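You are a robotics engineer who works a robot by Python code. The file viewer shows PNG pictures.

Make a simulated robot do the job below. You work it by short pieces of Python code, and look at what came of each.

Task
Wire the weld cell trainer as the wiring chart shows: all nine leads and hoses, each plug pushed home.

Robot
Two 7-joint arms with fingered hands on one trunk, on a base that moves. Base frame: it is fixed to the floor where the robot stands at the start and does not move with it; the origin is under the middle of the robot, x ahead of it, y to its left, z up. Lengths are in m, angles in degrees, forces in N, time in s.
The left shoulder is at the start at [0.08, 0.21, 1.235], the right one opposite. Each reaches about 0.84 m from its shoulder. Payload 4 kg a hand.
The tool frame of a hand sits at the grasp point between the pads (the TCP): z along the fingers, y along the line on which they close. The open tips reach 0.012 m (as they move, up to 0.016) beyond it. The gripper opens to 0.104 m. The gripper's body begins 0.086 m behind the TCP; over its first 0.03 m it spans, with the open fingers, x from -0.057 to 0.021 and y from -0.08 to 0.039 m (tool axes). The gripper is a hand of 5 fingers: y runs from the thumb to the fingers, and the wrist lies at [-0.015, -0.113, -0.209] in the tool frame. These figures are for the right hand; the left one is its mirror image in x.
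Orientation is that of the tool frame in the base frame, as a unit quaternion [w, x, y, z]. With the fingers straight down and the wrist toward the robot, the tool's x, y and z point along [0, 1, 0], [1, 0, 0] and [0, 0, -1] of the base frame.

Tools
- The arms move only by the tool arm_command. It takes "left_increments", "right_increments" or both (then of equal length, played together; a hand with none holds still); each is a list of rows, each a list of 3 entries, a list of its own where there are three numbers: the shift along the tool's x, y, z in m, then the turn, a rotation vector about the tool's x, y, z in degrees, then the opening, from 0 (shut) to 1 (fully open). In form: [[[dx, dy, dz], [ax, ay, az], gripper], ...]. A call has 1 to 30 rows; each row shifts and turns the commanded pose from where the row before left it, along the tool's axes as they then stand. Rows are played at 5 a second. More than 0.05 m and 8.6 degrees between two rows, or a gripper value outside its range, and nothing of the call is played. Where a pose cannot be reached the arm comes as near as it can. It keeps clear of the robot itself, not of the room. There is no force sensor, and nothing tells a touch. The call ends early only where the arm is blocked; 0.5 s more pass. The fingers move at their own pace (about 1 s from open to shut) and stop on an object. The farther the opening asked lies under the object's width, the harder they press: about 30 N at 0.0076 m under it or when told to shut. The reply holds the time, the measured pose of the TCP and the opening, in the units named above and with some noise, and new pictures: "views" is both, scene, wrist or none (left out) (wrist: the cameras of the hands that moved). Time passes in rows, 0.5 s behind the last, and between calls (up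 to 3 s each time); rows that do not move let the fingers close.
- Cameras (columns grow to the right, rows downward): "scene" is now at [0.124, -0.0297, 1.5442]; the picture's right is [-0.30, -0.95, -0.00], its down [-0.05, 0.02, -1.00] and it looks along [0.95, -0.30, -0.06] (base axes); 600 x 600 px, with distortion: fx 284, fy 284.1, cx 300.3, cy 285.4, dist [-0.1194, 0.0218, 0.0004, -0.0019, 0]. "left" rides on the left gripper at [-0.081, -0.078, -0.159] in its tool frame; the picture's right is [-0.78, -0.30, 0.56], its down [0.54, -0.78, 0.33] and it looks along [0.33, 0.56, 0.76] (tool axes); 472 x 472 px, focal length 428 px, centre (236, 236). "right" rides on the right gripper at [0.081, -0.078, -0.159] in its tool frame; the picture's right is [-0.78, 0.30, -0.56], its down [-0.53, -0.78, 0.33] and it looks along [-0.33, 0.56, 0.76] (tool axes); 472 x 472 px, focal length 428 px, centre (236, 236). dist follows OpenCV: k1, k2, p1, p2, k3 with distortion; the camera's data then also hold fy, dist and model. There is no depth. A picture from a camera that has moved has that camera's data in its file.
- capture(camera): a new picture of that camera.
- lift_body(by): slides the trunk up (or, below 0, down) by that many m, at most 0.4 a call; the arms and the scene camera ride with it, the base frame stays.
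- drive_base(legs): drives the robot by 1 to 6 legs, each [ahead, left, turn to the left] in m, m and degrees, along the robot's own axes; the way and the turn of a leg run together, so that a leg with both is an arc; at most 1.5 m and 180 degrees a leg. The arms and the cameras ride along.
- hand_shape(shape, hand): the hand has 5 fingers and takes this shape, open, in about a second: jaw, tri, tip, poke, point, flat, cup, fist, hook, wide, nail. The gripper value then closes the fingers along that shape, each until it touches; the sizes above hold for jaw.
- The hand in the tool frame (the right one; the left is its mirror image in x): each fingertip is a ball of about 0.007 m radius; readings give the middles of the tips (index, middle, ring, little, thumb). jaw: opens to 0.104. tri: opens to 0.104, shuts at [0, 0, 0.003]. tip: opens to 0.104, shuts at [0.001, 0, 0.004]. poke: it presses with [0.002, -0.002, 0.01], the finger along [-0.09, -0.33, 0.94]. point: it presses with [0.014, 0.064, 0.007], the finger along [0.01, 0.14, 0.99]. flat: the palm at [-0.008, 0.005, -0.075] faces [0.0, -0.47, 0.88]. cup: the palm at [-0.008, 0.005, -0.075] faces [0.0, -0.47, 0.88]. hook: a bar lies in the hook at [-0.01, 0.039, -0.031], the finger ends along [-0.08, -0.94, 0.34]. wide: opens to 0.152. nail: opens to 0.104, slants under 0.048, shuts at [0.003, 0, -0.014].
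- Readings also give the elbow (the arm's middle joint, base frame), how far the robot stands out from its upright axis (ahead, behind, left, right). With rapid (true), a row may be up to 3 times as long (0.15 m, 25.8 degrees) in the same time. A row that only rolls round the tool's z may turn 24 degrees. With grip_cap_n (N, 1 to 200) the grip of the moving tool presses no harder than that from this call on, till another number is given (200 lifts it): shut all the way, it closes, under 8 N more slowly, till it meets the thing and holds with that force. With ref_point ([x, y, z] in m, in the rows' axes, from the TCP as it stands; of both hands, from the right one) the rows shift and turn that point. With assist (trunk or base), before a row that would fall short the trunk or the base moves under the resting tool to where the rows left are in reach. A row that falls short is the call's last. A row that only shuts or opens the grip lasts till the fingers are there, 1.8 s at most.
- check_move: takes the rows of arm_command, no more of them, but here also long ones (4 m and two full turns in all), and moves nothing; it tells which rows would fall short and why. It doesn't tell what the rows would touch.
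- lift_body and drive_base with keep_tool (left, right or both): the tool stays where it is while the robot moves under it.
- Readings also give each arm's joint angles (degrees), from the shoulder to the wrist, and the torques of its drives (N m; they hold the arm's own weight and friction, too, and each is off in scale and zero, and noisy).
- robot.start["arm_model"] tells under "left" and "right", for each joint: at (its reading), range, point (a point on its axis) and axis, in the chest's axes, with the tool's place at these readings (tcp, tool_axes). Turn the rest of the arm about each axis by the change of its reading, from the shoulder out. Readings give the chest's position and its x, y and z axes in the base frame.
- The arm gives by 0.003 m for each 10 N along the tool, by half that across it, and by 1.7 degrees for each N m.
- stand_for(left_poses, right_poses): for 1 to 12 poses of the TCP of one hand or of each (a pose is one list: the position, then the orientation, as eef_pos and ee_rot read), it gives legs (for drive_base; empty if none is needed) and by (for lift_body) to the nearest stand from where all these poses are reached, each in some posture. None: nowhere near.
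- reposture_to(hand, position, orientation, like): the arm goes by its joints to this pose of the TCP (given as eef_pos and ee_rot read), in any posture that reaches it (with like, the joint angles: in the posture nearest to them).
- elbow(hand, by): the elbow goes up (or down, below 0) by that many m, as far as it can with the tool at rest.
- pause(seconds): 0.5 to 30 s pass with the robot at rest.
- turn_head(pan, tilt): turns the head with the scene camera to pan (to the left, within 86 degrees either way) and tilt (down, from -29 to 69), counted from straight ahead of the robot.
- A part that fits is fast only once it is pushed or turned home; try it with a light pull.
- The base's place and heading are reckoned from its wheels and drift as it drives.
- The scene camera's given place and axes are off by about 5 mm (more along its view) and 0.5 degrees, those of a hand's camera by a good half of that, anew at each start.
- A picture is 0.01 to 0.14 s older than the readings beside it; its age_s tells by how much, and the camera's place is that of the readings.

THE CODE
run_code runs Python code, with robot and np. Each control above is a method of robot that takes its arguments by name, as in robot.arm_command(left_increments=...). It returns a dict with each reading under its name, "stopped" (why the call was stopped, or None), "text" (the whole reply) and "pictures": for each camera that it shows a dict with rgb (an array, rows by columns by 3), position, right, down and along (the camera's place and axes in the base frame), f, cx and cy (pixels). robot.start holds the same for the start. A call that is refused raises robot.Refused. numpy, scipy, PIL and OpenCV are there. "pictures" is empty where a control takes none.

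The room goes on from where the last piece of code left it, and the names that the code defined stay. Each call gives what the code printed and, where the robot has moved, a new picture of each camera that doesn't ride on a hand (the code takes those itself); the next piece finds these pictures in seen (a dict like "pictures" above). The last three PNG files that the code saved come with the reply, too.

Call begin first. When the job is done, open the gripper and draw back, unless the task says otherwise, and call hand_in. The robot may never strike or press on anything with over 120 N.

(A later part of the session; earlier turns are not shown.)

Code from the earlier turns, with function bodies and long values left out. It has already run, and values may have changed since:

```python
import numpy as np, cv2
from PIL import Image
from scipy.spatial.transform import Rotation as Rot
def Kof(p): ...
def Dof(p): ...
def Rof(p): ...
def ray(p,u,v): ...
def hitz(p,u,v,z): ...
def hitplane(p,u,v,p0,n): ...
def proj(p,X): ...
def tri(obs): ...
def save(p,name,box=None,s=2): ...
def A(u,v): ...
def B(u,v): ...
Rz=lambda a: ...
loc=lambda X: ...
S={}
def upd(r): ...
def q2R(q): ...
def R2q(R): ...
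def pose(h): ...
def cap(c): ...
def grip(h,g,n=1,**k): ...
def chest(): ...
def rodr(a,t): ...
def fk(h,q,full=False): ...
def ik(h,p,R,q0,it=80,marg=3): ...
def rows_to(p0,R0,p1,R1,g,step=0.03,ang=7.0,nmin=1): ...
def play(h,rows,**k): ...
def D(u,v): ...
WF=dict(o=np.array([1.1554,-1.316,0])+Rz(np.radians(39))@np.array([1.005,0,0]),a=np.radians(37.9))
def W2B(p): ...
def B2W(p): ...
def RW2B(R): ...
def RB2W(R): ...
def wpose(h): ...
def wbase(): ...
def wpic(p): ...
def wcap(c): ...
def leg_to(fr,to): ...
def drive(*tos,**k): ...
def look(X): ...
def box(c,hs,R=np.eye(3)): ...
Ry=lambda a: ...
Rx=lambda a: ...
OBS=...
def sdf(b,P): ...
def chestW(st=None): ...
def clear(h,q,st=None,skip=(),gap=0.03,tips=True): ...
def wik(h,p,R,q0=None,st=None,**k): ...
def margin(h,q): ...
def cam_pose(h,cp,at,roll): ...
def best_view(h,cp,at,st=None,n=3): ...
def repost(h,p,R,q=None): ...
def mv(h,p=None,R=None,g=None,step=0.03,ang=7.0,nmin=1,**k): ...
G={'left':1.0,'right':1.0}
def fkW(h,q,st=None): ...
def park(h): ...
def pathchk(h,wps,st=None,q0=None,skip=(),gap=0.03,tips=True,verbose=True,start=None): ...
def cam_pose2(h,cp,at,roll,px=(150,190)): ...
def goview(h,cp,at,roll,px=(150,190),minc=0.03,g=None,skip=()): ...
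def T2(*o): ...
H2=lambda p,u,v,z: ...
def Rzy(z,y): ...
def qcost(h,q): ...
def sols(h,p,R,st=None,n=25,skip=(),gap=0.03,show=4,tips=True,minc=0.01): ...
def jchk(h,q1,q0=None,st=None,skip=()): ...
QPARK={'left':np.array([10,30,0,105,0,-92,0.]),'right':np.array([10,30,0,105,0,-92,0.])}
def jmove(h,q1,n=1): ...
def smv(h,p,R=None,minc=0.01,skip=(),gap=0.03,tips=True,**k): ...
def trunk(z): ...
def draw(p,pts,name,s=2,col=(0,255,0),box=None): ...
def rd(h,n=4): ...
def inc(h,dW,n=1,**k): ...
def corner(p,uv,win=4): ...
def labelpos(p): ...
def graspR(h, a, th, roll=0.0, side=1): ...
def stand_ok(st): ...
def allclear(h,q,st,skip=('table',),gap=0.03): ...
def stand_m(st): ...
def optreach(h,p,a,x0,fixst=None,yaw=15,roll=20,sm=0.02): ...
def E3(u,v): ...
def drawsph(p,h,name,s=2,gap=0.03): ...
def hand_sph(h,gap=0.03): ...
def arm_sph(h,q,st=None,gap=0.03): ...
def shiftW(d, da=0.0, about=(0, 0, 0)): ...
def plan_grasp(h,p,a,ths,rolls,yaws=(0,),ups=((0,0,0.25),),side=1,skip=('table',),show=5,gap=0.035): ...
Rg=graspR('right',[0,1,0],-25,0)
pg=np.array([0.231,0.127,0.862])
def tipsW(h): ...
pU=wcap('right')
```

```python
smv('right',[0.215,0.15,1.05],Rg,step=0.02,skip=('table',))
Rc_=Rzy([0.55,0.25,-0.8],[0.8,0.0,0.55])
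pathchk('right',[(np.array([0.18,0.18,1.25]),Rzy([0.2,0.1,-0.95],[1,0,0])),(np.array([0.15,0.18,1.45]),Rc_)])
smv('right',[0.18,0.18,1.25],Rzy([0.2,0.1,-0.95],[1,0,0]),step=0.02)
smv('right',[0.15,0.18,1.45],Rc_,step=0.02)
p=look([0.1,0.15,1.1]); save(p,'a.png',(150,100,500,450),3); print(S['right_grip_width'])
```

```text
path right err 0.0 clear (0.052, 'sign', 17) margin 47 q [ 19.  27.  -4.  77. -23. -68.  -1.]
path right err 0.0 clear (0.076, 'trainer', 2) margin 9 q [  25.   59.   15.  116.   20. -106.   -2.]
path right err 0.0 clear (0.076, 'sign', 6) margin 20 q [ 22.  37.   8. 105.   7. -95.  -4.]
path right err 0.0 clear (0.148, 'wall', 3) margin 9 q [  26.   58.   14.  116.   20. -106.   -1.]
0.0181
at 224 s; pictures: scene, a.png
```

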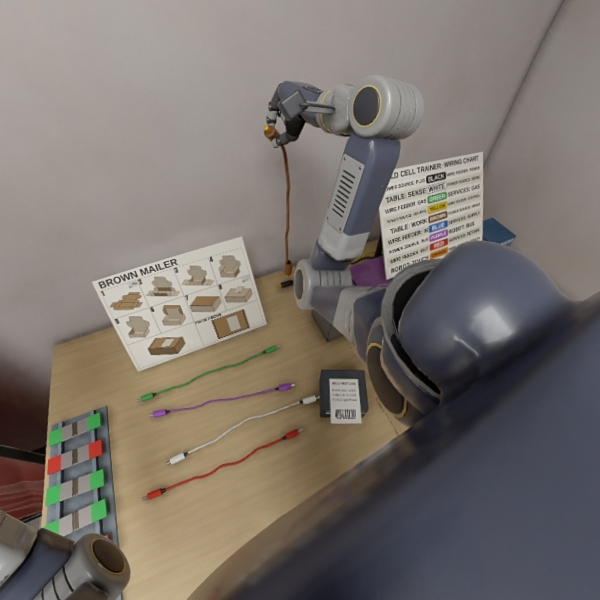

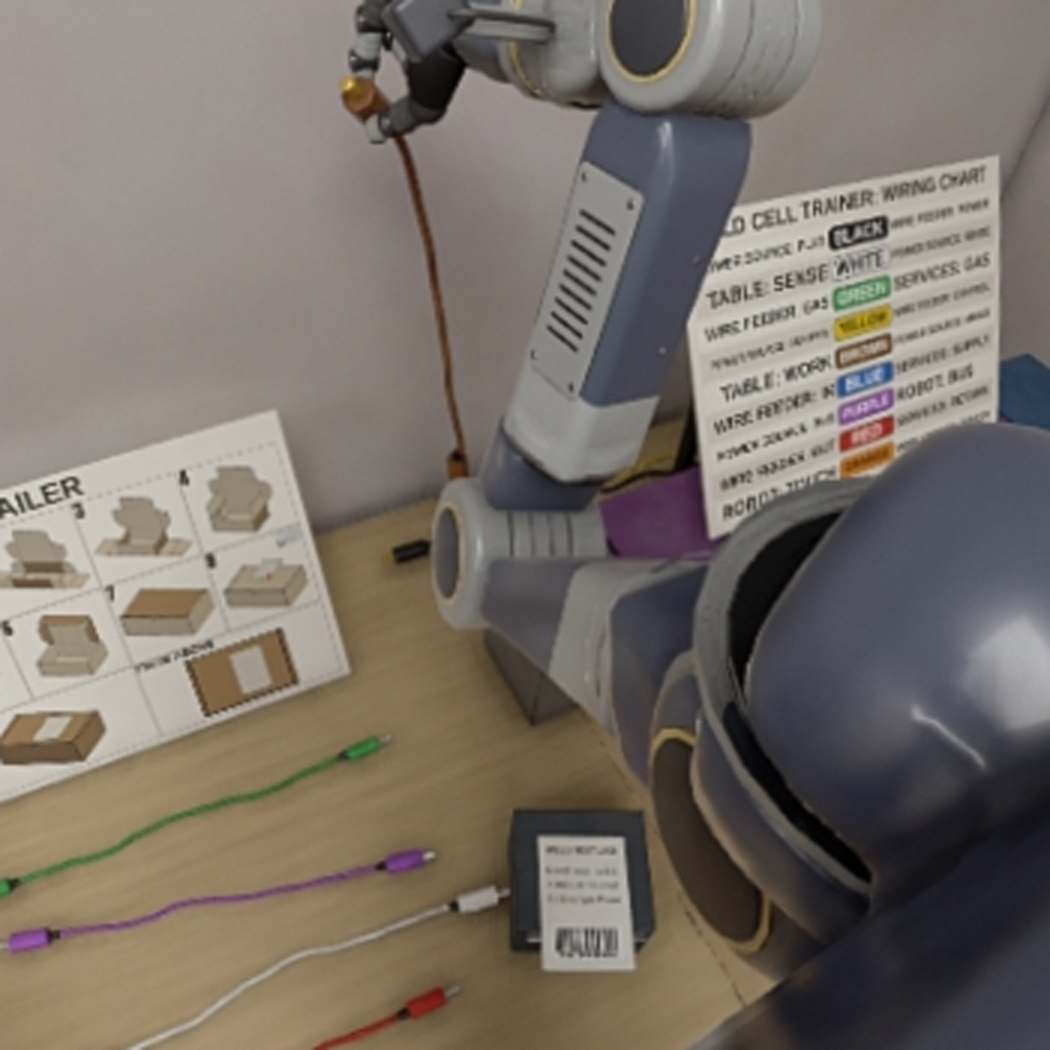

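```python
drive([-0.74,0.372,20],[-0.74,0.372,0])
p=drive([-0.74,-0.05,0])
print(wpose('right'))
p=look([-0.15,-0.25,0.95]); save(p,'a.png',(80,100,560,500),2.5); print(S['right_grip_width'])
```

```text
base [-0.7394  0.3766 -0.1   ]
base [-0.7398 -0.0475  0.2   ]
(array([-0.2384, -0.4224,  1.4515]), array([[ 0.1858,  0.7764,  0.6022],
       [ 0.961 , -0.2714,  0.0535],
       [ 0.205 ,  0.5688, -0.7965]]))
0.0169
at 239 s; pictures: scene, a.png
```

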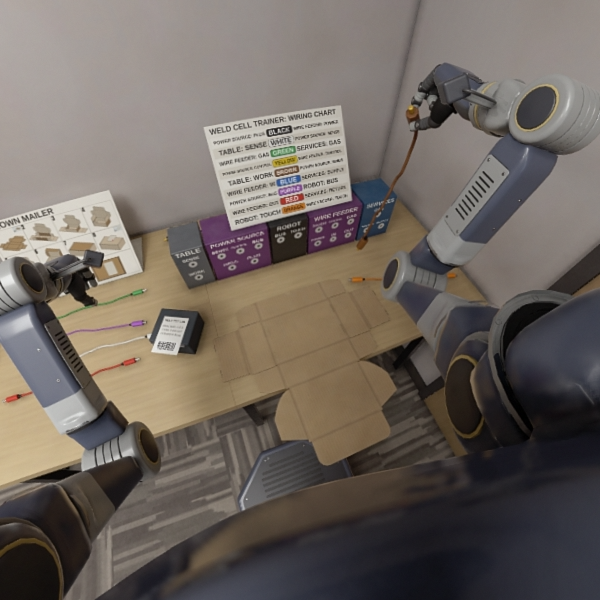

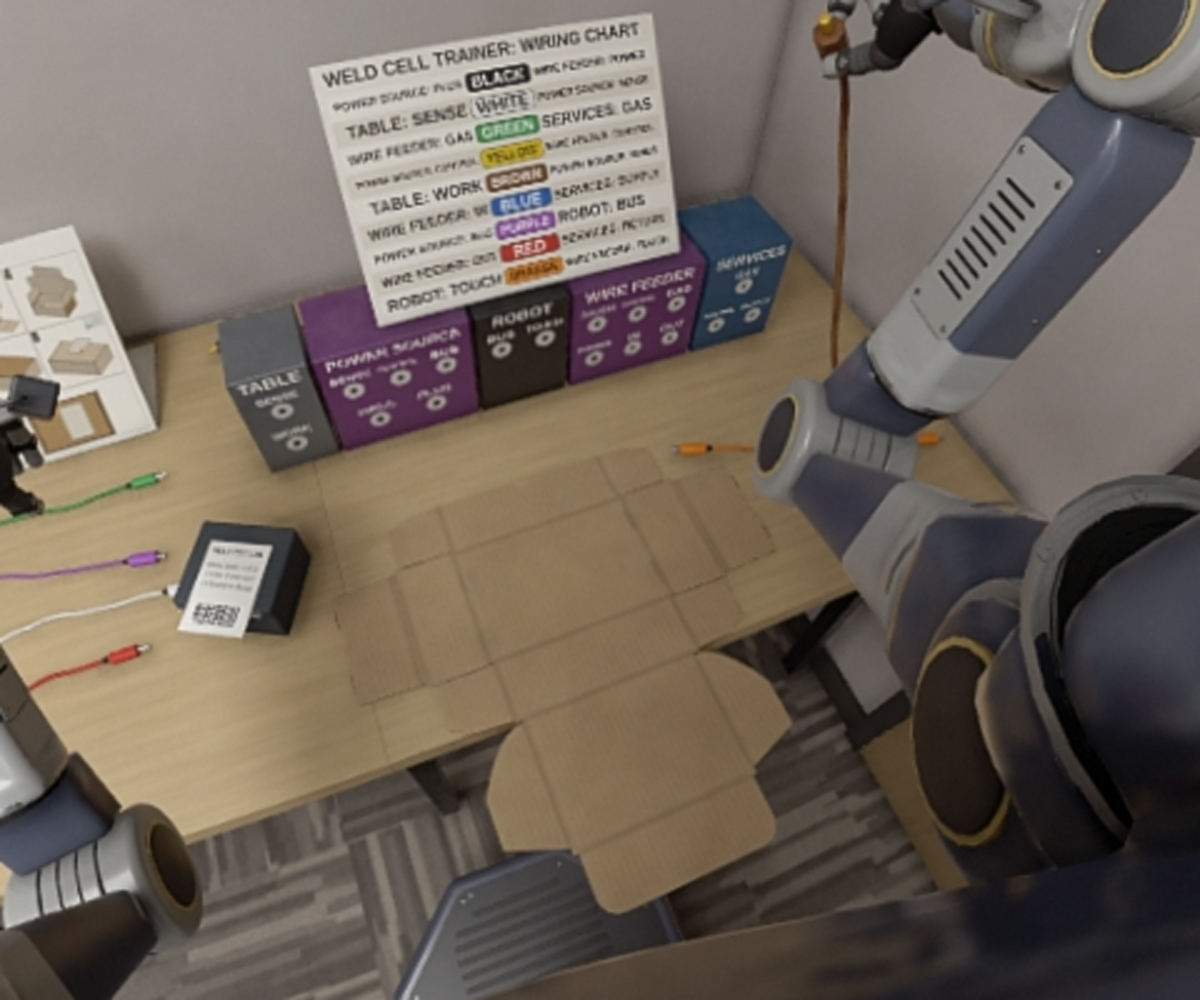

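```python
upd(robot.lift_body(by=-0.11)); upd(robot.pause(seconds=2))
print(wpose('right')[0],S['right_grip_width'])
save(wcap('right'),'a.png')
R1=graspR('right',[0,1,0],-10,0)
pathchk('right',[(np.array([-0.27,-0.42,1.29]),Rzy([0.4,0.1,-0.9],[1,0,0])),(np.array([-0.27,-0.25,1.1]),Rzy([0.1,0,-0.9],[1,0,0])),(np.array([-0.27,-0.04,0.87]),R1)])
```

```text
[-0.2395 -0.4244  1.3413] 0.0169
path right err 0.0001 clear (0.009, 'table', 0) margin 1 q [-12.  21. -39.  79. -22. -78.  50.]
at 248 s; pictures: scene, a.png
```

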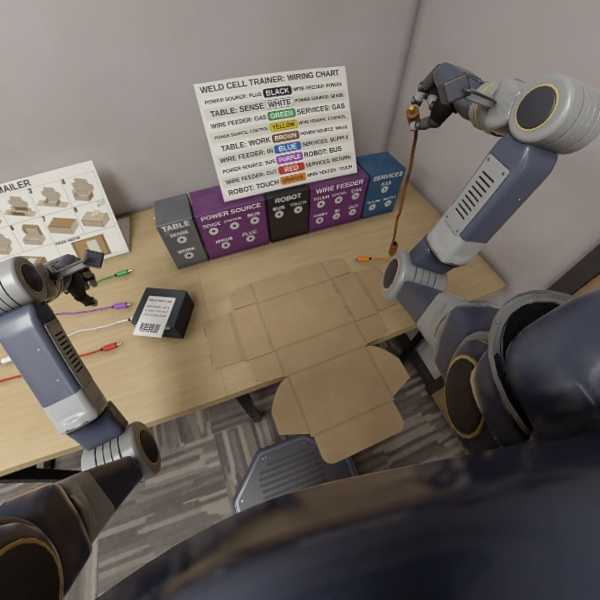

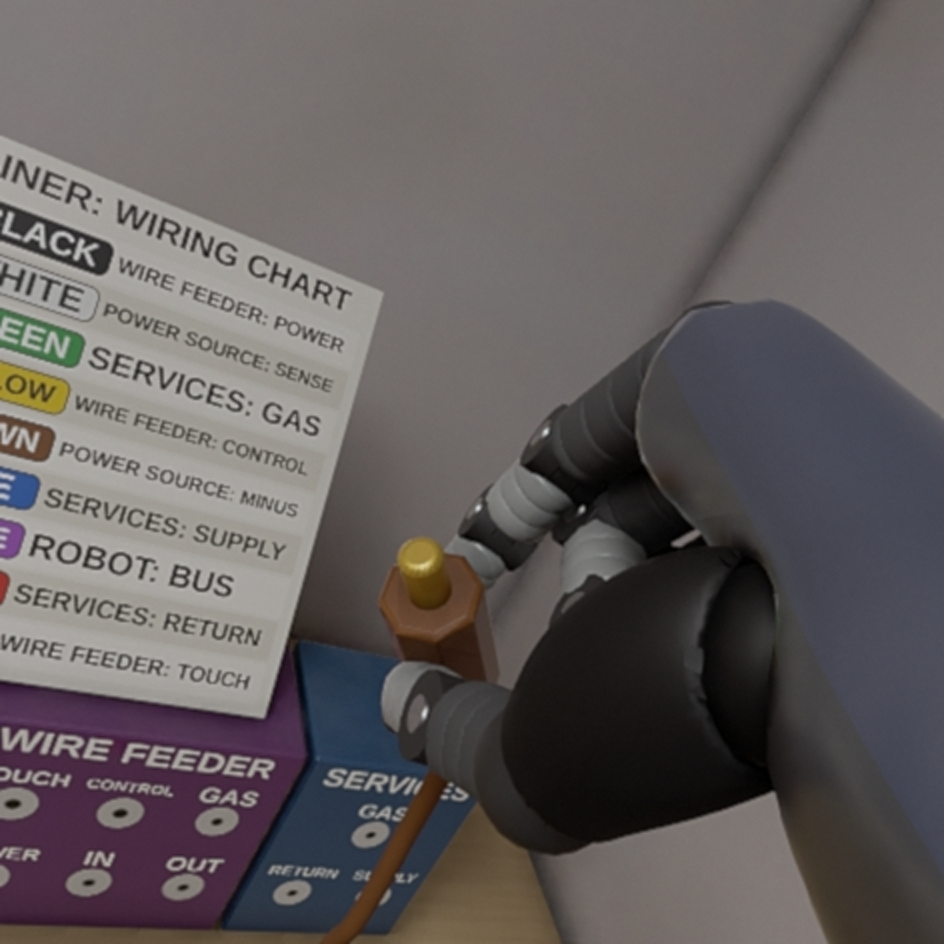

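```python
R1=graspR('right',[0,1,0],-35,0)
wps=[(np.array([-0.25,-0.42,1.30]),Rzy([0.5,0.05,-0.85],[1,0,0])),(np.array([-0.25,-0.33,1.17]),Rzy([0.35,-0.05,-0.9],[1,0,0])),(np.array([-0.25,-0.19,1.02]),Rzy([0.15,-0.25,-0.9],[1,0,0])),(np.array([-0.25,-0.07,0.89]),R1)]
e,w,q=pathchk('right',wps)
if e<0.002 and w[0]>0.01:
    for p_,R_ in wps: mv('right',p_,R_,step=0.015)
save(wcap('right'),'a.png'); print(S['right_grip_width'])
```

```text
path right err 0.0 clear (0.029, 'table', 0) margin 6 q [-28.  29. -28.  64. -36. -90.  41.]
0.0188
at 263 s; pictures: scene, a.png
```

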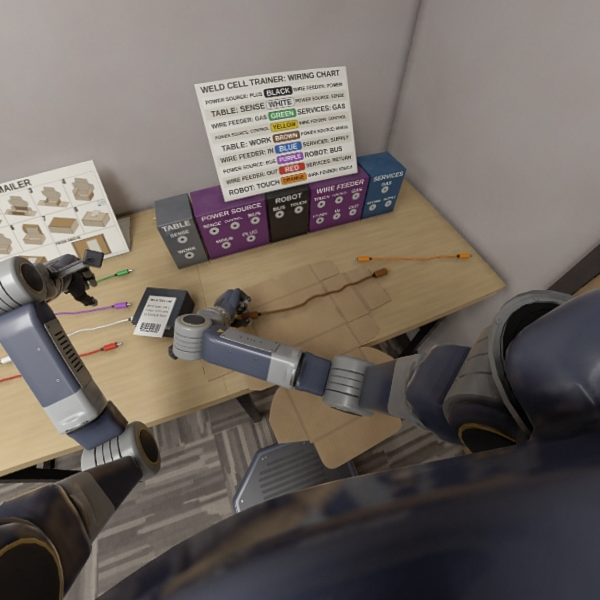

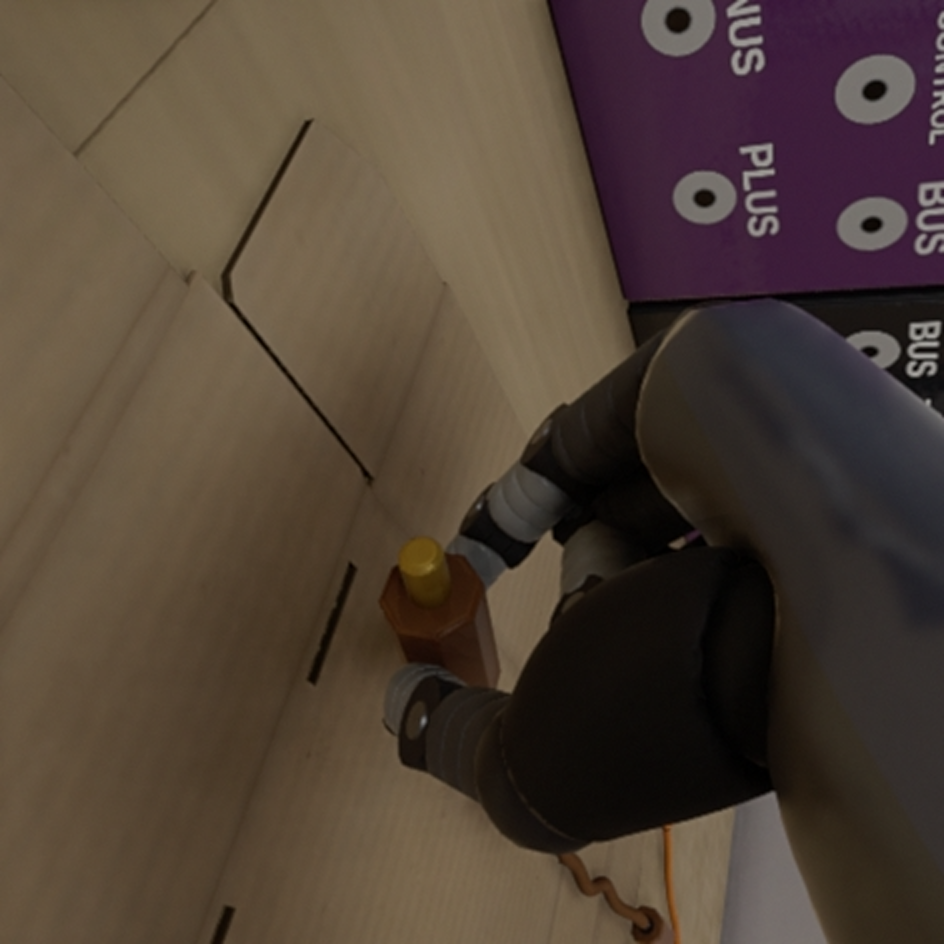

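```python
inc('right',[0,0,-0.02],4); print(wpose('right')[0],S['right_joint torques'])
G['right']=0.35; grip('right',0.35)
inc('right',[0,0,0.1],5)
def topark(h,z=None):
    p,R=fkW(h,QPARK[h]); e,w,q=pathchk(h,[(p,R)],start=wpose(h))
    if e<0.002 and w[0]>0.01: mv(h,p,R)
    if np.abs(np.array(S[h+'_joint angles'])-QPARK[h]).max()>12: park(h)
topark('right')
p=look([-0.1,-0.25,0.9]); save(p,'a.png',(80,100,560,500),2.5)
```

```text
[-0.2509 -0.0689  0.8717] [0.24, 10.41, -0.11, 5.41, -1.08, -0.07, -0.04]
path right err 0.0 clear (0.117, 'table', 0) margin 15 q [ 10.  30.   0. 105.  -0. -92.  -0.]
at 271 s; pictures: scene, a.png
```

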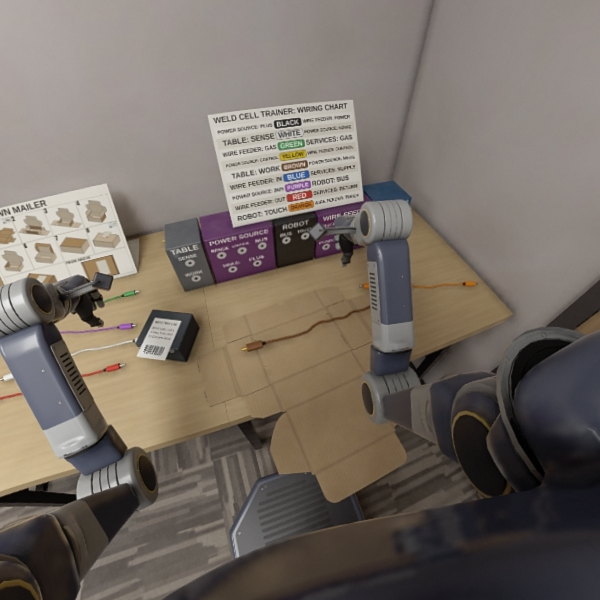

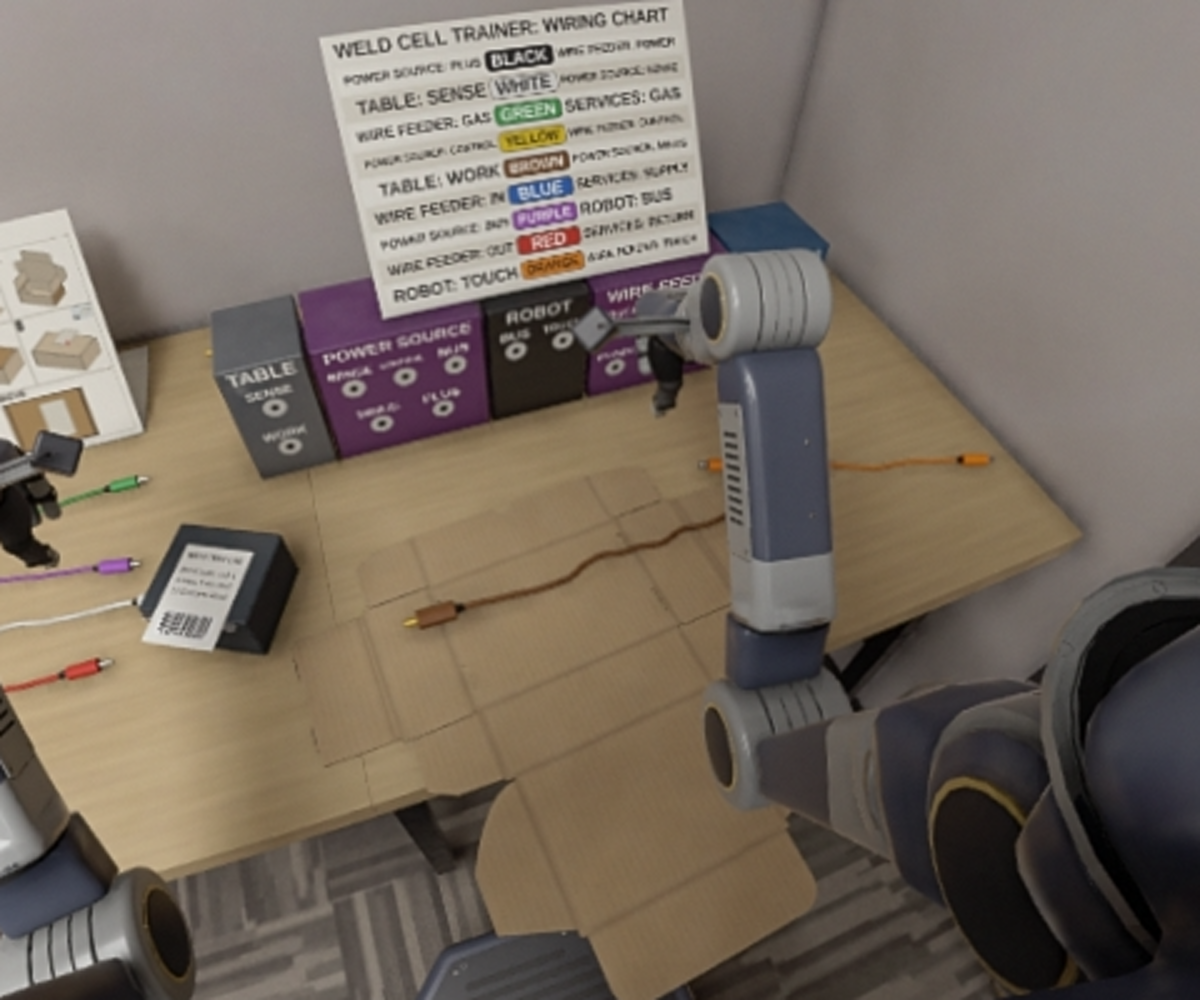

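```python
drive([-0.72,-0.25,0])
PX=0.017
SOCK=dict(T_SENSE=(0.047,0.967),T_WORK=(0.047,0.899),P_SENSE=(-0.048,0.967),P_CTRL=(-0.112,0.967),P_BUS=(-0.176,0.967),P_MINUS=(-0.070,0.899),P_PLUS=(-0.154,0.899),
 R_BUS=(-0.251,0.967),R_TOUCH=(-0.315,0.967),F_TOUCH=(-0.39,0.967),F_CTRL=(-0.454,0.967),F_GAS=(-0.518,0.967),F_POWER=(-0.39,0.899),F_IN=(-0.454,0.899),F_OUT=(-0.518,0.899),
 S_GAS=(-0.625,0.967),S_RETURN=(-0.593,0.899),S_SUPPLY=(-0.657,0.899))
SOCK={k:np.array([PX,v[0],v[1]]) for k,v in SOCK.items()}
def rect(p,c,ex,ey,w,h,res):
    U,V=np.meshgrid((np.arange(w)-(w-1)/2)*res,(np.arange(h)-(h-1)/2)*res)
    X=np.array(c)+U[...,None]*np.array(ex)+V[...,None]*np.array(ey)
    uv=proj(p,X.reshape(-1,3)).reshape(h,w,2).astype(np.float32)
    return cv2.remap(np.ascontiguousarray(p['rgb']),uv[...,0],uv[...,1],cv2.INTER_CUBIC,borderValue=(0,0,0))
def panel(p,name=None,res=0.0006,c=(PX,-0.3,0.95),w=1400,h=360):
    im=rect(p,c,[0,-1,0],[0,0,-1],w,h,res)
    for k,X in SOCK.items():
        cv2.circle(im,(int(round(((c[1]-X[1])/res+(w-1)/2)*16)),int(round(((c[2]-X[2])/res+(h-1)/2)*16))),int(0.014/res*16),(0,255,0),1,cv2.LINE_AA,4)
    if name: Image.fromarray(im).save(name)
    return im
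pV=goview('right',[-0.3,-0.42,1.15],[0.02,-0.5,0.93],-45,(150,170))
pW=goview('left',[-0.3,-0.1,1.15],[0.02,-0.1,0.93],45,(150,170))
Image.fromarray(np.vstack([panel(pV),panel(pW)])).save('a.png')
Image.fromarray(np.hstack([pW['rgb'],pV['rgb']])).save('b.png')
```

```text
base [-0.7221 -0.248   0.4   ]
path right err 0.0 clear (0.12, 'card', 46) margin 31 q [ 10.  12.  -0. 109.   2. -65.  -9.]
path left err 0.0 clear (0.116, 'card', 46) margin 28 q [  9.  16.  -4. 104.  12. -67. -18.]
at 276 s; pictures: scene, a.png, b.png
```

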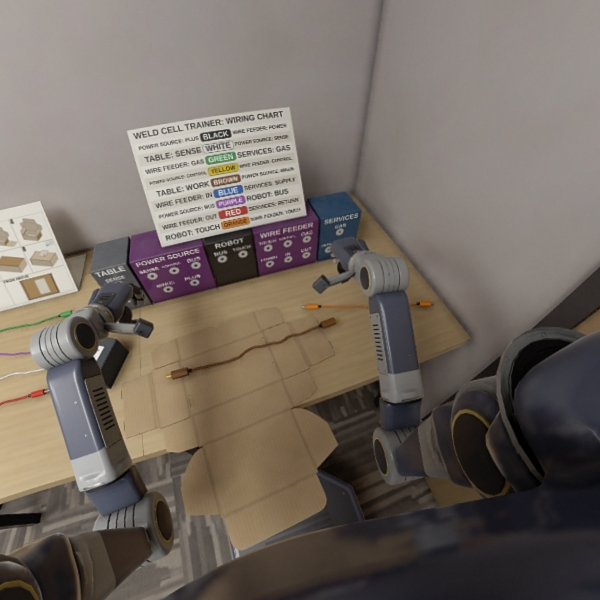

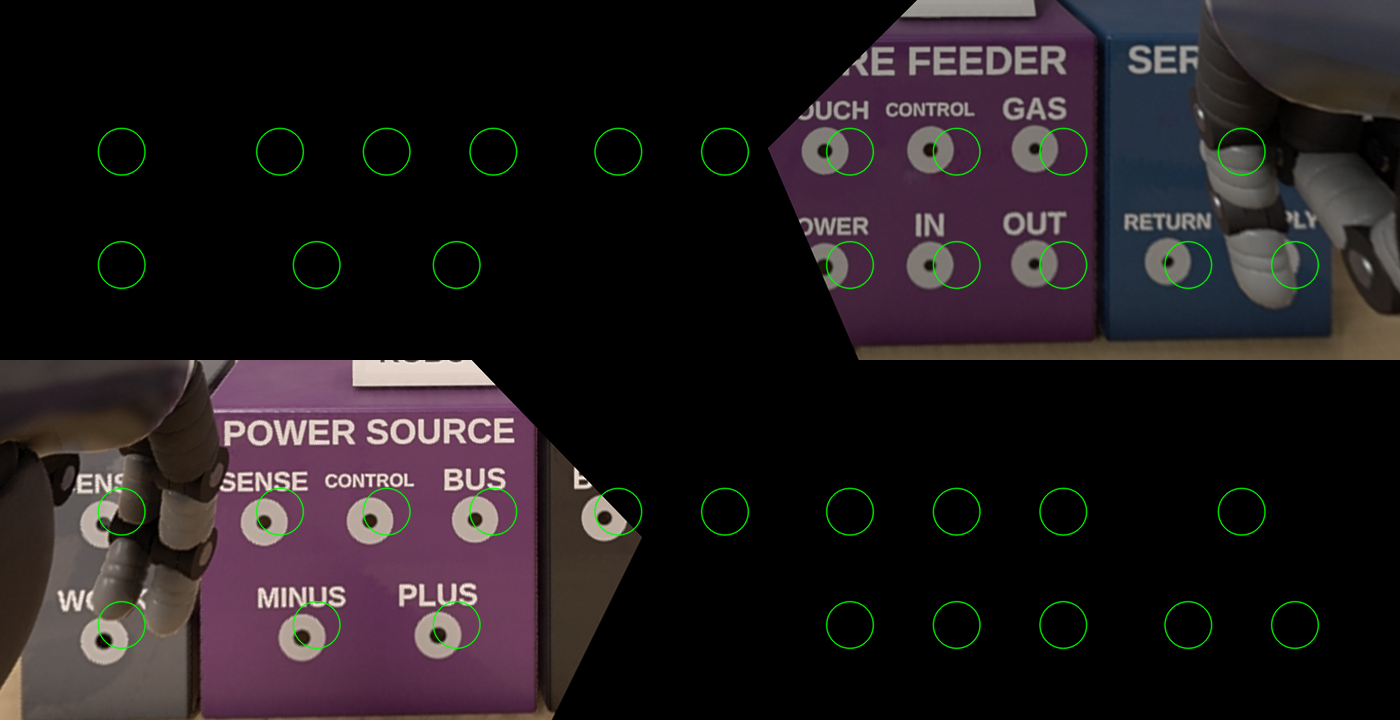

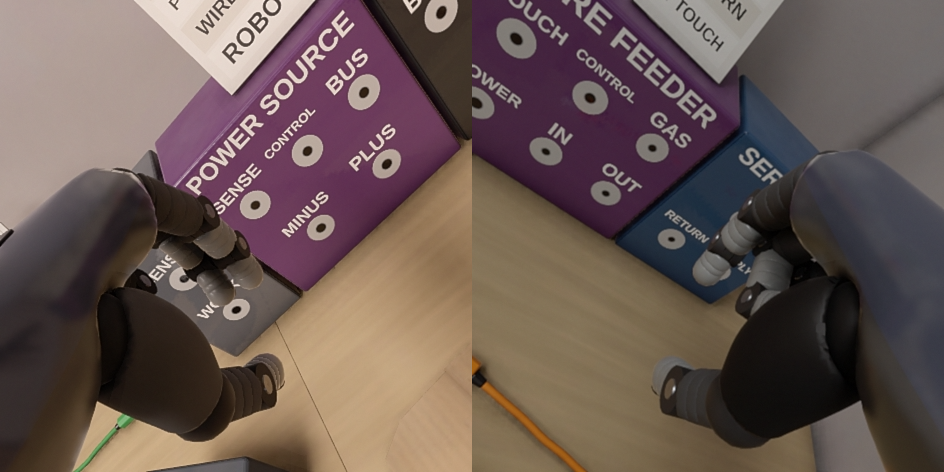

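```python
from scipy.ndimage import map_coordinates
from scipy.optimize import least_squares
RR=0.014
def ring(p,X,search=0.022,res=0.0004,maxres=0.00035,minfrac=0.85):
    X=np.array(X); dz=(X-p['position'])@p['along']
    if dz<0.05: return None
    H,W=p['rgb'].shape[:2]; uv=proj(p,X)
    if np.linalg.norm(((X-p['position'])@Rof(p))[:2])/dz>1.3 or not(5<uv[0]<W-5 and 5<uv[1]<H-5): return None
    n=2*int((search+0.019)/res)+1; im=rect(p,X,[0,-1,0],[0,0,-1],n,n,res).astype(np.float32)
    g=im[...,1]; m=2*int(0.018/res)+1; yy,xx=np.mgrid[:m,:m]-(m-1)/2; rr=np.hypot(xx,yy)*res
    T=cv2.GaussianBlur(((rr<RR)&(rr>0.0045)).astype(np.float32),(0,0),1.5)
    sc=cv2.matchTemplate(g,T,cv2.TM_CCOEFF_NORMED); _,mx,_,l=cv2.minMaxLoc(sc)
    if mx<0.6: return None
    c=np.array([l[0]+(m-1)/2,l[1]+(m-1)/2],float); gs=cv2.GaussianBlur(g,(0,0),1.0)
    an=np.linspace(0,2*np.pi,48,endpoint=False); rs=np.arange(0.0105,0.0175,0.0001)/res
    for it in range(2):
        prof=map_coordinates(gs,[c[1]+np.outer(np.sin(an),rs),c[0]+np.outer(np.cos(an),rs)],order=1)
        d=np.maximum(-np.gradient(prof,axis=1),0); d=np.maximum(d-0.4*d.max(1,keepdims=True),0)+1e-9
        re=(d*rs).sum(1)/d.sum(1); A=np.c_[np.cos(an),np.sin(an),np.ones(48)]; ok=np.ones(48,bool)
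        for k in range(4):
            s=np.linalg.lstsq(A[ok],re[ok],rcond=None)[0]; e=(re-A@s)*res; ok=np.abs(e)<max(2.5*1.48*np.median(np.abs(e)),0.0003)
        c+=s[:2]
    rms=np.sqrt((e[ok]**2).mean()); lim=max(maxres,0.3*dz/p['f'])
    if rms>lim or ok.mean()<minfrac or abs(s[2]*res-RR)>0.0012: return None
    Xc=X+np.array([0,-(c[0]-(n-1)/2)*res,-(c[1]-(n-1)/2)*res])
    return proj(p,Xc),Xc,s[2]*res,rms
def rings(p,**k):
    o={n:ring(p,X,**k) for n,X in SOCK.items()}; return {n:v for n,v in o.items() if v is not None}
VIEWS=[]
def addview(c,p):
    if p is None: return
    o=rings(p); VIEWS.append((c,p,o,dict(S))); print(c,len(o),list(o))
for n,v in rings(pV).items(): print(n,v)
for n,v in rings(pW).items(): print(n,v)
addview('right',pV); addview('left',pW)
for cp,at,roll in [([-0.33,-0.55,1.15],[0.02,-0.62,0.93],-30),([-0.3,-0.62,1.1],[0.02,-0.5,0.93],-60),([-0.3,-0.35,1.08],[0.02,-0.58,0.93],-60),([-0.36,-0.45,1.1],[0.02,-0.35,0.93],-10),([-0.25,-0.45,1.2],[0.02,-0.4,0.93],-90),([-0.25,-0.4,1.1],[0.02,-0.2,0.93],-45),([-0.32,-0.4,1.15],[0.02,-0.5,0.93],10)]:
    addview('right',goview('right',cp,at,roll,(150,170)))
```

```text
F_TOUCH (array([44.1078, 38.5169]), array([ 0.017 , -0.3751,  0.9675]), np.float64(0.014074944653537542), np.float64(9.497389853241559e-05))
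F_CTRL (array([117.8041,  97.6999]), array([ 0.017 , -0.4383,  0.9682]), np.float64(0.013996441696644863), np.float64(9.236140984303705e-05))
F_GAS (array([179.9267, 147.6978]), array([ 0.017 , -0.501 ,  0.9687]), np.float64(0.01392767406668325), np.float64(9.340185528358299e-05))
F_IN (array([ 73.559 , 151.1581]), array([ 0.017 , -0.4381,  0.8989]), np.float64(0.014021185427996742), np.float64(0.0001145014257766162))
F_OUT (array([133.3886, 192.8927]), array([ 0.017 , -0.5007,  0.8998]), np.float64(0.01396861068371697), np.float64(0.00010727138142163368))
S_RETURN (array([199.1115, 238.7307]), array([ 0.017 , -0.5807,  0.9011]), np.float64(0.013868892116844903), np.float64(0.0001078724444718506))
T_WORK (array([236.0234, 309.2106]), array([0.017 , 0.0573, 0.8895]), np.float64(0.014135774279665541), np.float64(9.740150621458052e-05))
P_SENSE (array([254.8887, 204.6011]), array([ 0.017 , -0.0385,  0.9607]), np.float64(0.01404839539863108), np.float64(8.84871806269411e-05))
P_CTRL (array([307.0067, 150.5676]), array([ 0.017 , -0.102 ,  0.9615]), np.float64(0.013964252671614882), np.float64(7.874318862998629e-05))
P_BUS (array([363.4921,  91.9634]), array([ 0.017 , -0.1651,  0.9623]), np.float64(0.013892492540728373), np.float64(6.981788010830402e-05))
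P_MINUS (array([320.4959, 227.3003]), array([ 0.017 , -0.0613,  0.8915]), np.float64(0.014016382206590999), np.float64(9.404811519666767e-05))
P_PLUS (array([386.2056, 163.584 ]), array([ 0.017 , -0.1428,  0.8929]), np.float64(0.0139498483014949), np.float64(0.00010347928172125508))
right 6 ['F_TOUCH', 'F_CTRL', 'F_GAS', 'F_IN', 'F_OUT', 'S_RETURN']
left 6 ['T_WORK', 'P_SENSE', 'P_CTRL', 'P_BUS', 'P_MINUS', 'P_PLUS']
path right err 0.0 clear (0.119, 'card', 46) margin 37 q [ 26.  12.  12. 104.  29. -65. -26.]
right 4 ['F_GAS', 'S_GAS', 'S_RETURN', 'S_SUPPLY']
path right err 0.0 clear (0.109, 'rwall', 24) margin 38 q [ 33.  34.   6.  72.  52. -77. -86.]
right 7 ['F_TOUCH', 'F_CTRL', 'F_GAS', 'F_POWER', 'F_IN', 'F_OUT', 'S_RETURN']
path right err 0.0002 clear (0.116, 'card', 46) margin 38 q [ -2.   2.  -9. 107. -46. -59.  25.]
right 6 ['F_CTRL', 'F_GAS', 'F_OUT', 'S_GAS', 'S_RETURN', 'S_SUPPLY']
path right err 0.0001 clear (0.106, 'table', 2) margin 35 q [ 11.  -3.  11. 101.  55. -50. -32.]
right 6 ['R_BUS', 'R_TOUCH', 'F_TOUCH', 'F_CTRL', 'F_POWER', 'F_IN']
path right err 0.0 clear (0.097, 'trainer', 0) margin 27 q [ 12.  45.  -8.  83.  18. -88. -65.]
right 10 ['R_TOUCH', 'F_TOUCH', 'F_CTRL', 'F_GAS', 'F_POWER', 'F_IN', 'F_OUT', 'S_GAS', 'S_RETURN', 'S_SUPPLY']
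path right err 0.0 clear (0.077, 'trainer', 12) margin 29 q [  4.  30.   3.  73.  48. -63. -64.]
right 4 ['P_CTRL', 'P_BUS', 'P_PLUS', 'R_BUS']
path right err 0.0002 clear (0.09, 'trainer', 12) margin 35 q [ -5.  -8.   2. 112. -20. -44.  69.]
right 8 ['F_CTRL', 'F_GAS', 'F_POWER', 'F_IN', 'F_OUT', 'S_GAS', 'S_RETURN', 'S_SUPPLY']
at 292 s; pictures: scene
```

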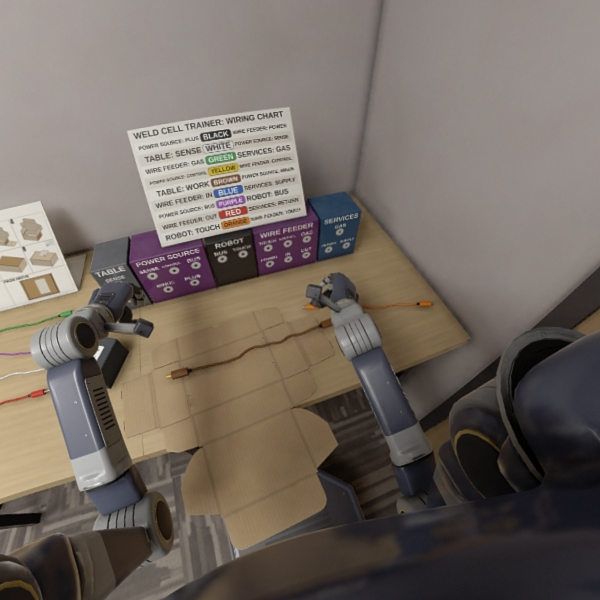

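```python
topark('right')
for cp,at,roll in [([-0.33,0.0,1.15],[0.02,0.03,0.93],30),([-0.3,0.12,1.13],[0.02,-0.03,0.93],60),([-0.3,-0.15,1.1],[0.02,0.03,0.93],60),([-0.36,-0.05,1.1],[0.02,-0.15,0.93],10),([-0.25,-0.05,1.2],[0.02,-0.1,0.93],90),([-0.25,-0.1,1.1],[0.02,-0.32,0.93],45),([-0.32,-0.1,1.15],[0.02,-0.03,0.93],-10)]:
    addview('left',goview('left',cp,at,roll,(150,170)))
topark('left')
for at in ([0,-0.3,0.93],[0,0.0,0.8],[0,-0.6,1.1]):
    addview('scene',look(at))
```

```text
path right err 0.0 clear (0.114, 'card', 46) margin 23 q [  6.  30.   5. 105.  -2. -92.  -2.]
path left err 0.0 clear (0.086, 'blk', 2) margin 40 q [ 21.  10.   7. 107.  27. -64. -22.]
left 4 ['T_SENSE', 'T_WORK', 'P_SENSE', 'P_MINUS']
path left err 0.0 clear (0.087, 'blk', 2) margin 32 q [ 32.  37.   3.  74.  50. -83. -82.]
left 7 ['T_SENSE', 'T_WORK', 'P_SENSE', 'P_CTRL', 'P_BUS', 'P_MINUS', 'P_PLUS']
path left err 0.0002 clear (0.093, 'blk', 2) margin 36 q [ -2.   6.  -9. 108. -35. -62.  13.]
left 4 ['T_SENSE', 'T_WORK', 'P_SENSE', 'P_MINUS']
path left err 0.0001 clear (0.098, 'blk', 10) margin 35 q [ 13.  -2.   7. 101.  53. -49. -31.]
left 5 ['P_SENSE', 'P_CTRL', 'P_BUS', 'P_PLUS', 'R_BUS']
path left err 0.0 clear (0.097, 'trainer', 0) margin 28 q [ 12.  47. -11.  82.  19. -87. -63.]
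left 7 ['T_SENSE', 'T_WORK', 'P_SENSE', 'P_CTRL', 'P_BUS', 'P_MINUS', 'P_PLUS']
path left err 0.0 clear (0.077, 'trainer', 10) margin 29 q [  4.  32.   1.  72.  50. -63. -65.]
left 8 ['R_BUS', 'R_TOUCH', 'F_TOUCH', 'F_CTRL', 'F_POWER', 'F_IN', 'F_OUT', 'S_RETURN']
path left err 0.0001 clear (0.087, 'trainer', 12) margin 35 q [ -5.  -7.   3. 112. -12. -44.  61.]
left 6 ['T_SENSE', 'T_WORK', 'P_SENSE', 'P_CTRL', 'P_MINUS', 'P_PLUS']
path left err 0.0 clear (0.109, 'card', 46) margin 23 q [  6.  30.   5. 105.  -2. -92.  -2.]
scene 15 ['T_WORK', 'P_SENSE', 'P_CTRL', 'P_BUS', 'P_MINUS', 'P_PLUS', 'R_BUS', 'R_TOUCH', 'F_TOUCH', 'F_CTRL', 'F_GAS', 'F_POWER', 'F_IN', 'F_OUT', 'S_RETURN']
scene 15 ['T_WORK', 'P_SENSE', 'P_CTRL', 'P_BUS', 'P_MINUS', 'P_PLUS', 'R_BUS', 'R_TOUCH', 'F_TOUCH', 'F_CTRL', 'F_GAS', 'F_POWER', 'F_IN', 'F_OUT', 'S_RETURN']
scene 15 ['T_SENSE', 'T_WORK', 'P_SENSE', 'P_CTRL', 'P_BUS', 'P_MINUS', 'P_PLUS', 'R_BUS', 'R_TOUCH', 'F_TOUCH', 'F_CTRL', 'F_POWER', 'F_IN', 'F_OUT', 'S_RETURN']
at 317 s; pictures: scene
```

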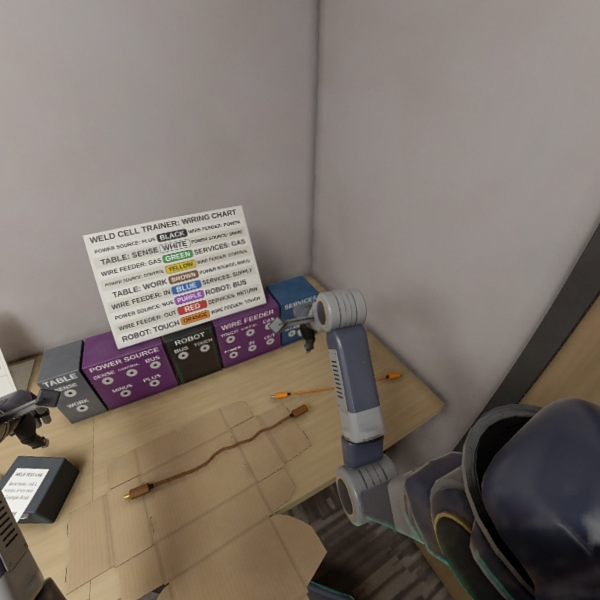

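```python
def corr(p,x):
    R=Rof(p); q=dict(p); q['position']=np.array(p['position'])+R@x[:3]; R2=R@Rot.from_rotvec(x[3:6]).as_matrix()
    q['right'],q['down'],q['along']=R2.T; return q
names=list(SOCK); cams=['left','right','scene']
def resid(x):
    P={n:x[3*i:3*i+3] for i,n in enumerate(names)}; C={c:x[54+6*i:60+6*i] for i,c in enumerate(cams)}; out=[]
    for j,(c,p,o,_) in enumerate(VIEWS):
        if not o: continue
        v=x[72+6*j:78+6*j]; q=corr(corr(p,C[c]),v); out.append(((proj(q,[P[n] for n in o])-np.array([o[n][0] for n in o]))/0.15).ravel())
    out.append(np.concatenate([C[c]/np.r_[[0.003]*3,[0.006]*3] for c in cams]))
    out.append((x[72:].reshape(-1,6)/np.r_[[0.0007]*3,[0.0015]*3]).ravel())
    return np.concatenate(out)
x0=np.r_[np.concatenate([SOCK[n] for n in names]),np.zeros(18+6*len(VIEWS))]
sol=least_squares(resid,x0,x_scale=0.001); x=sol.x
cov=np.linalg.inv(sol.jac.T@sol.jac); sd=np.sqrt(np.diag(cov))
print('chi',np.sqrt((sol.fun**2).mean()))
for i,n in enumerate(names): print(n,x[3*i:3*i+3],sd[3*i:3*i+3]*1000)
for i,c in enumerate(cams): print(c,x[54+6*i:57+6*i]*1000,np.degrees(x[57+6*i:60+6*i]),sd[54+6*i:57+6*i]*1000)
for j,v in enumerate(VIEWS): print(v[0],(x[72+6*j:75+6*j]*1000).round(1),np.degrees(x[75+6*j:78+6*j]).round(2))
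```

```text
chi 0.399998710412145
T_SENSE [0.0083 0.0526 0.968 ] [0.851  0.6368 0.7548]
T_WORK [0.0084 0.0526 0.8996] [0.8723 0.6451 0.836 ]
P_SENSE [ 0.0102 -0.0409  0.968 ] [0.7725 0.5226 0.7067]
P_CTRL [ 0.0116 -0.1032  0.968 ] [0.7637 0.4675 0.6954]
P_BUS [ 0.0128 -0.1655  0.968 ] [0.7379 0.4338 0.6749]
P_MINUS [ 0.0107 -0.063   0.8997] [0.7948 0.506  0.7822]
P_PLUS [ 0.0124 -0.1433  0.8996] [0.7541 0.4448 0.7492]
R_BUS [ 0.0146 -0.2429  0.9679] [0.7157 0.4135 0.6596]
R_TOUCH [ 0.0157 -0.3051  0.968 ] [0.7138 0.4182 0.6565]
F_TOUCH [ 0.0172 -0.3823  0.9681] [0.7336 0.4396 0.6684]
F_CTRL [ 0.0185 -0.4444  0.9681] [0.76   0.4777 0.6842]
F_GAS [ 0.0197 -0.5065  0.9681] [0.79   0.539  0.7054]
F_POWER [ 0.0173 -0.3823  0.8999] [0.7402 0.4403 0.7305]
F_IN [ 0.0185 -0.4444  0.8999] [0.767  0.4806 0.75  ]
F_OUT [ 0.0197 -0.5065  0.9   ] [0.8104 0.5426 0.7806]
S_GAS [ 0.0219 -0.6196  0.9682] [0.9507 0.7169 0.7882]
S_RETURN [ 0.0213 -0.5866  0.9001] [0.8866 0.6533 0.8303]
S_SUPPLY [ 0.0225 -0.6526  0.9003] [1.0061 0.8067 0.9141]
left [-1.6431 -4.2365 -3.7616] [-0.1384 -0.0536  0.0346] [0.6621 0.6731 0.7542]
right [1.4483 0.256  7.8497] [-0.1138  0.3731 -0.0033] [0.6346 0.6434 0.7266]
scene [-2.043   0.4666 -0.4138] [ 0.2967  0.3934 -0.1646] [1.2059 1.5339 1.1992]
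right [-0.4 -0.1  0.1] [ 0.03 -0.03 -0.01]
left [0.3 0.7 0.7] [-0.06  0.    0.03]
right [ 0.3  0.5 -0.4] [-0.04  0.03 -0.05]
right [ 0.4 -0.1  0.2] [ 0.01  0.03 -0.02]
right [ 0.  -0.3  0. ] [ 0.   -0.04  0.08]
right [-0.1 -0.6  0. ] [ 0.05 -0.    0.01]
right [-0.3  0.3  0.2] [ 0.01 -0.01 -0.02]
right [-0.1 -0.1  0.5] [-0.01  0.02  0.01]
right [ 0.2  0.5 -0.2] [-0.05  0.03 -0.01]
left [-0.3 -0.5  1. ] [ 0.03 -0.06 -0.07]
left [-0.4  0.1 -0.1] [-0.03 -0.04 -0.05]
left [-0.1 -0.7 -0.7] [ 0.05 -0.02  0.03]
left [ 0.2 -0.6 -0.7] [0.06 0.04 0.03]
left [ 0.6 -0.4 -0.7] [0.05 0.1  0.1 ]
left [-0.4  0.3  0.5] [-0.03 -0.05 -0.02]
left [-0.1  0.8 -0.2] [-0.09  0.02 -0.04]
scene [ 0.1  0.1 -0.2] [-0.01 -0.   -0.02]
scene [-0.4  0.1 -0.1] [-0.03 -0.04 -0.  ]
scene [ 0.2 -0.2  0.2] [0.06 0.07 0.01]
at 317 s; pictures: none, as the robot has not moved
```

```python
CC={c:x[54+6*i:60+6*i].copy() for i,c in enumerate(cams)}
Pfit={n:x[3*i:3*i+3].copy() for i,n in enumerate(names)}
PB={n:W2B(P_) for n,P_ in Pfit.items()}
A_=np.array(list(Pfit.values())); k_=np.polyfit(A_[:,1],A_[:,0],1); da=-np.degrees(np.arctan(k_[0])); print(da)
WF['a']+=np.radians(da); WF['o']=PB['T_WORK']-Rz(WF['a'])@np.array([PX,0.047,0]); WF['o'][2]=0
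SOCK={n:B2W(PB[n]) for n in names}
for n in names: SOCK[n][0]=PX; SOCK[n][2]=0.968 if SOCK[n][2]>0.93 else 0.8998
print({n:round(v[1],4) for n,v in SOCK.items()},wbase())
_wpic=wpic
def wcap(c): 
    p=corr(_wpic(cap(c)),CC[c]); p['cam']=c
    if c!='scene': p['tool']=wpose(c)
    return p
def wpic(p): return corr(_wpic(p),CC['scene'])
def reloc(pics,apply=True,yaw=True,**k):
    O=[(p,rings(p,**k)) for p in pics]; O=[(p,o) for p,o in O if o]; n=sum(len(o) for p,o in O)
    if n<2: print('reloc: too few'); return
    c=np.mean([SOCK[m] for p,o in O for m in o],0); c[2]=0
    def f(x):
        out=[]
        for p,o in O:
            P=(np.array([SOCK[m] for m in o])-c)@Rz(x[2]).T+c+[x[0],x[1],x[3]]
            out.append((proj(p,P)-np.array([o[m][0] for m in o])).ravel()/0.3)
        return np.r_[np.concatenate(out),x[3]/0.0007,x[2]/(0.02 if yaw else 1e-5)]
    s=least_squares(f,np.zeros(4),x_scale=0.001,loss='soft_l1'); print('reloc n',n,'d',(s.x[[0,1,3]]*1000).round(1),'yaw',np.degrees(s.x[2]).round(2),'rms px',(np.sqrt((s.fun[:-2]**2).mean())*0.3).round(2))
    if apply: shiftW(s.x[:2],np.degrees(s.x[2]),c)
p=look([0,-0.3,0.93]); reloc([p],apply=False)
save(p,'a.png',(100,100,500,450),3)
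OBS['trainer']=box([0.073,-0.303,0.944],[0.056,0.403,0.094])
def hand_sph(h,gap=0.03):
    y=gap/2+0.007
    L=[(0.009,y,0.0035,0.0075),(-0.009,y,0.004,0.0075),(0,-y,0.003,0.0075),
       (0.009,y+0.012,-0.02,0.010),(-0.009,y+0.012,-0.02,0.010),(0,-y-0.01,-0.022,0.011),
       (0.009,y*.5+0.026,-0.045,0.011),(-0.01,y*.5+0.026,-0.045,0.011),(0,-y*.5-0.028,-0.05,0.018),
       (-0.028,0.012,-0.047,0.012),(-0.043,0.008,-0.055,0.012),(-0.028,0.03,-0.06,0.012),(-0.045,0.025,-0.068,0.012),
       (0.006,0.024,-0.085,0.017),(-0.02,0.024,-0.085,0.017),(-0.042,0.02,-0.088,0.016),(0,-0.045,-0.085,0.024),
       (0.0,-0.01,-0.11,0.024),(-0.035,-0.01,-0.11,0.024),(-0.015,-0.05,-0.13,0.032),(-0.015,-0.08,-0.17,0.035),
       (0.084,-0.083,-0.166,0.024),(0.04,-0.09,-0.18,0.015),(-0.015,-0.113,-0.209,0.036)]
    L=np.array(L)
    if h=='left': L[:,0]*=-1
    return L
```

```text
1.1552760318385182
{'T_SENSE': np.float64(0.047), 'T_WORK': np.float64(0.047), 'P_SENSE': np.float64(-0.0465), 'P_CTRL': np.float64(-0.1088), 'P_BUS': np.float64(-0.1711), 'P_MINUS': np.float64(-0.0686), 'P_PLUS': np.float64(-0.1489), 'R_BUS': np.float64(-0.2486), 'R_TOUCH': np.float64(-0.3108), 'F_TOUCH': np.float64(-0.388), 'F_CTRL': np.float64(-0.4502), 'F_GAS': np.float64(-0.5123), 'F_POWER': np.float64(-0.388), 'F_IN': np.float64(-0.4502), 'F_OUT': np.float64(-0.5123), 'S_GAS': np.float64(-0.6254), 'S_RETURN': np.float64(-0.5924), 'S_SUPPLY': np.float64(-0.6583)} [-0.7194 -0.2388 -0.7553]
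reloc n 15 d [ 0.6  0.  -0.1] yaw -0.01 rms px 0.07
at 318 s; pictures: scene, a.png
```

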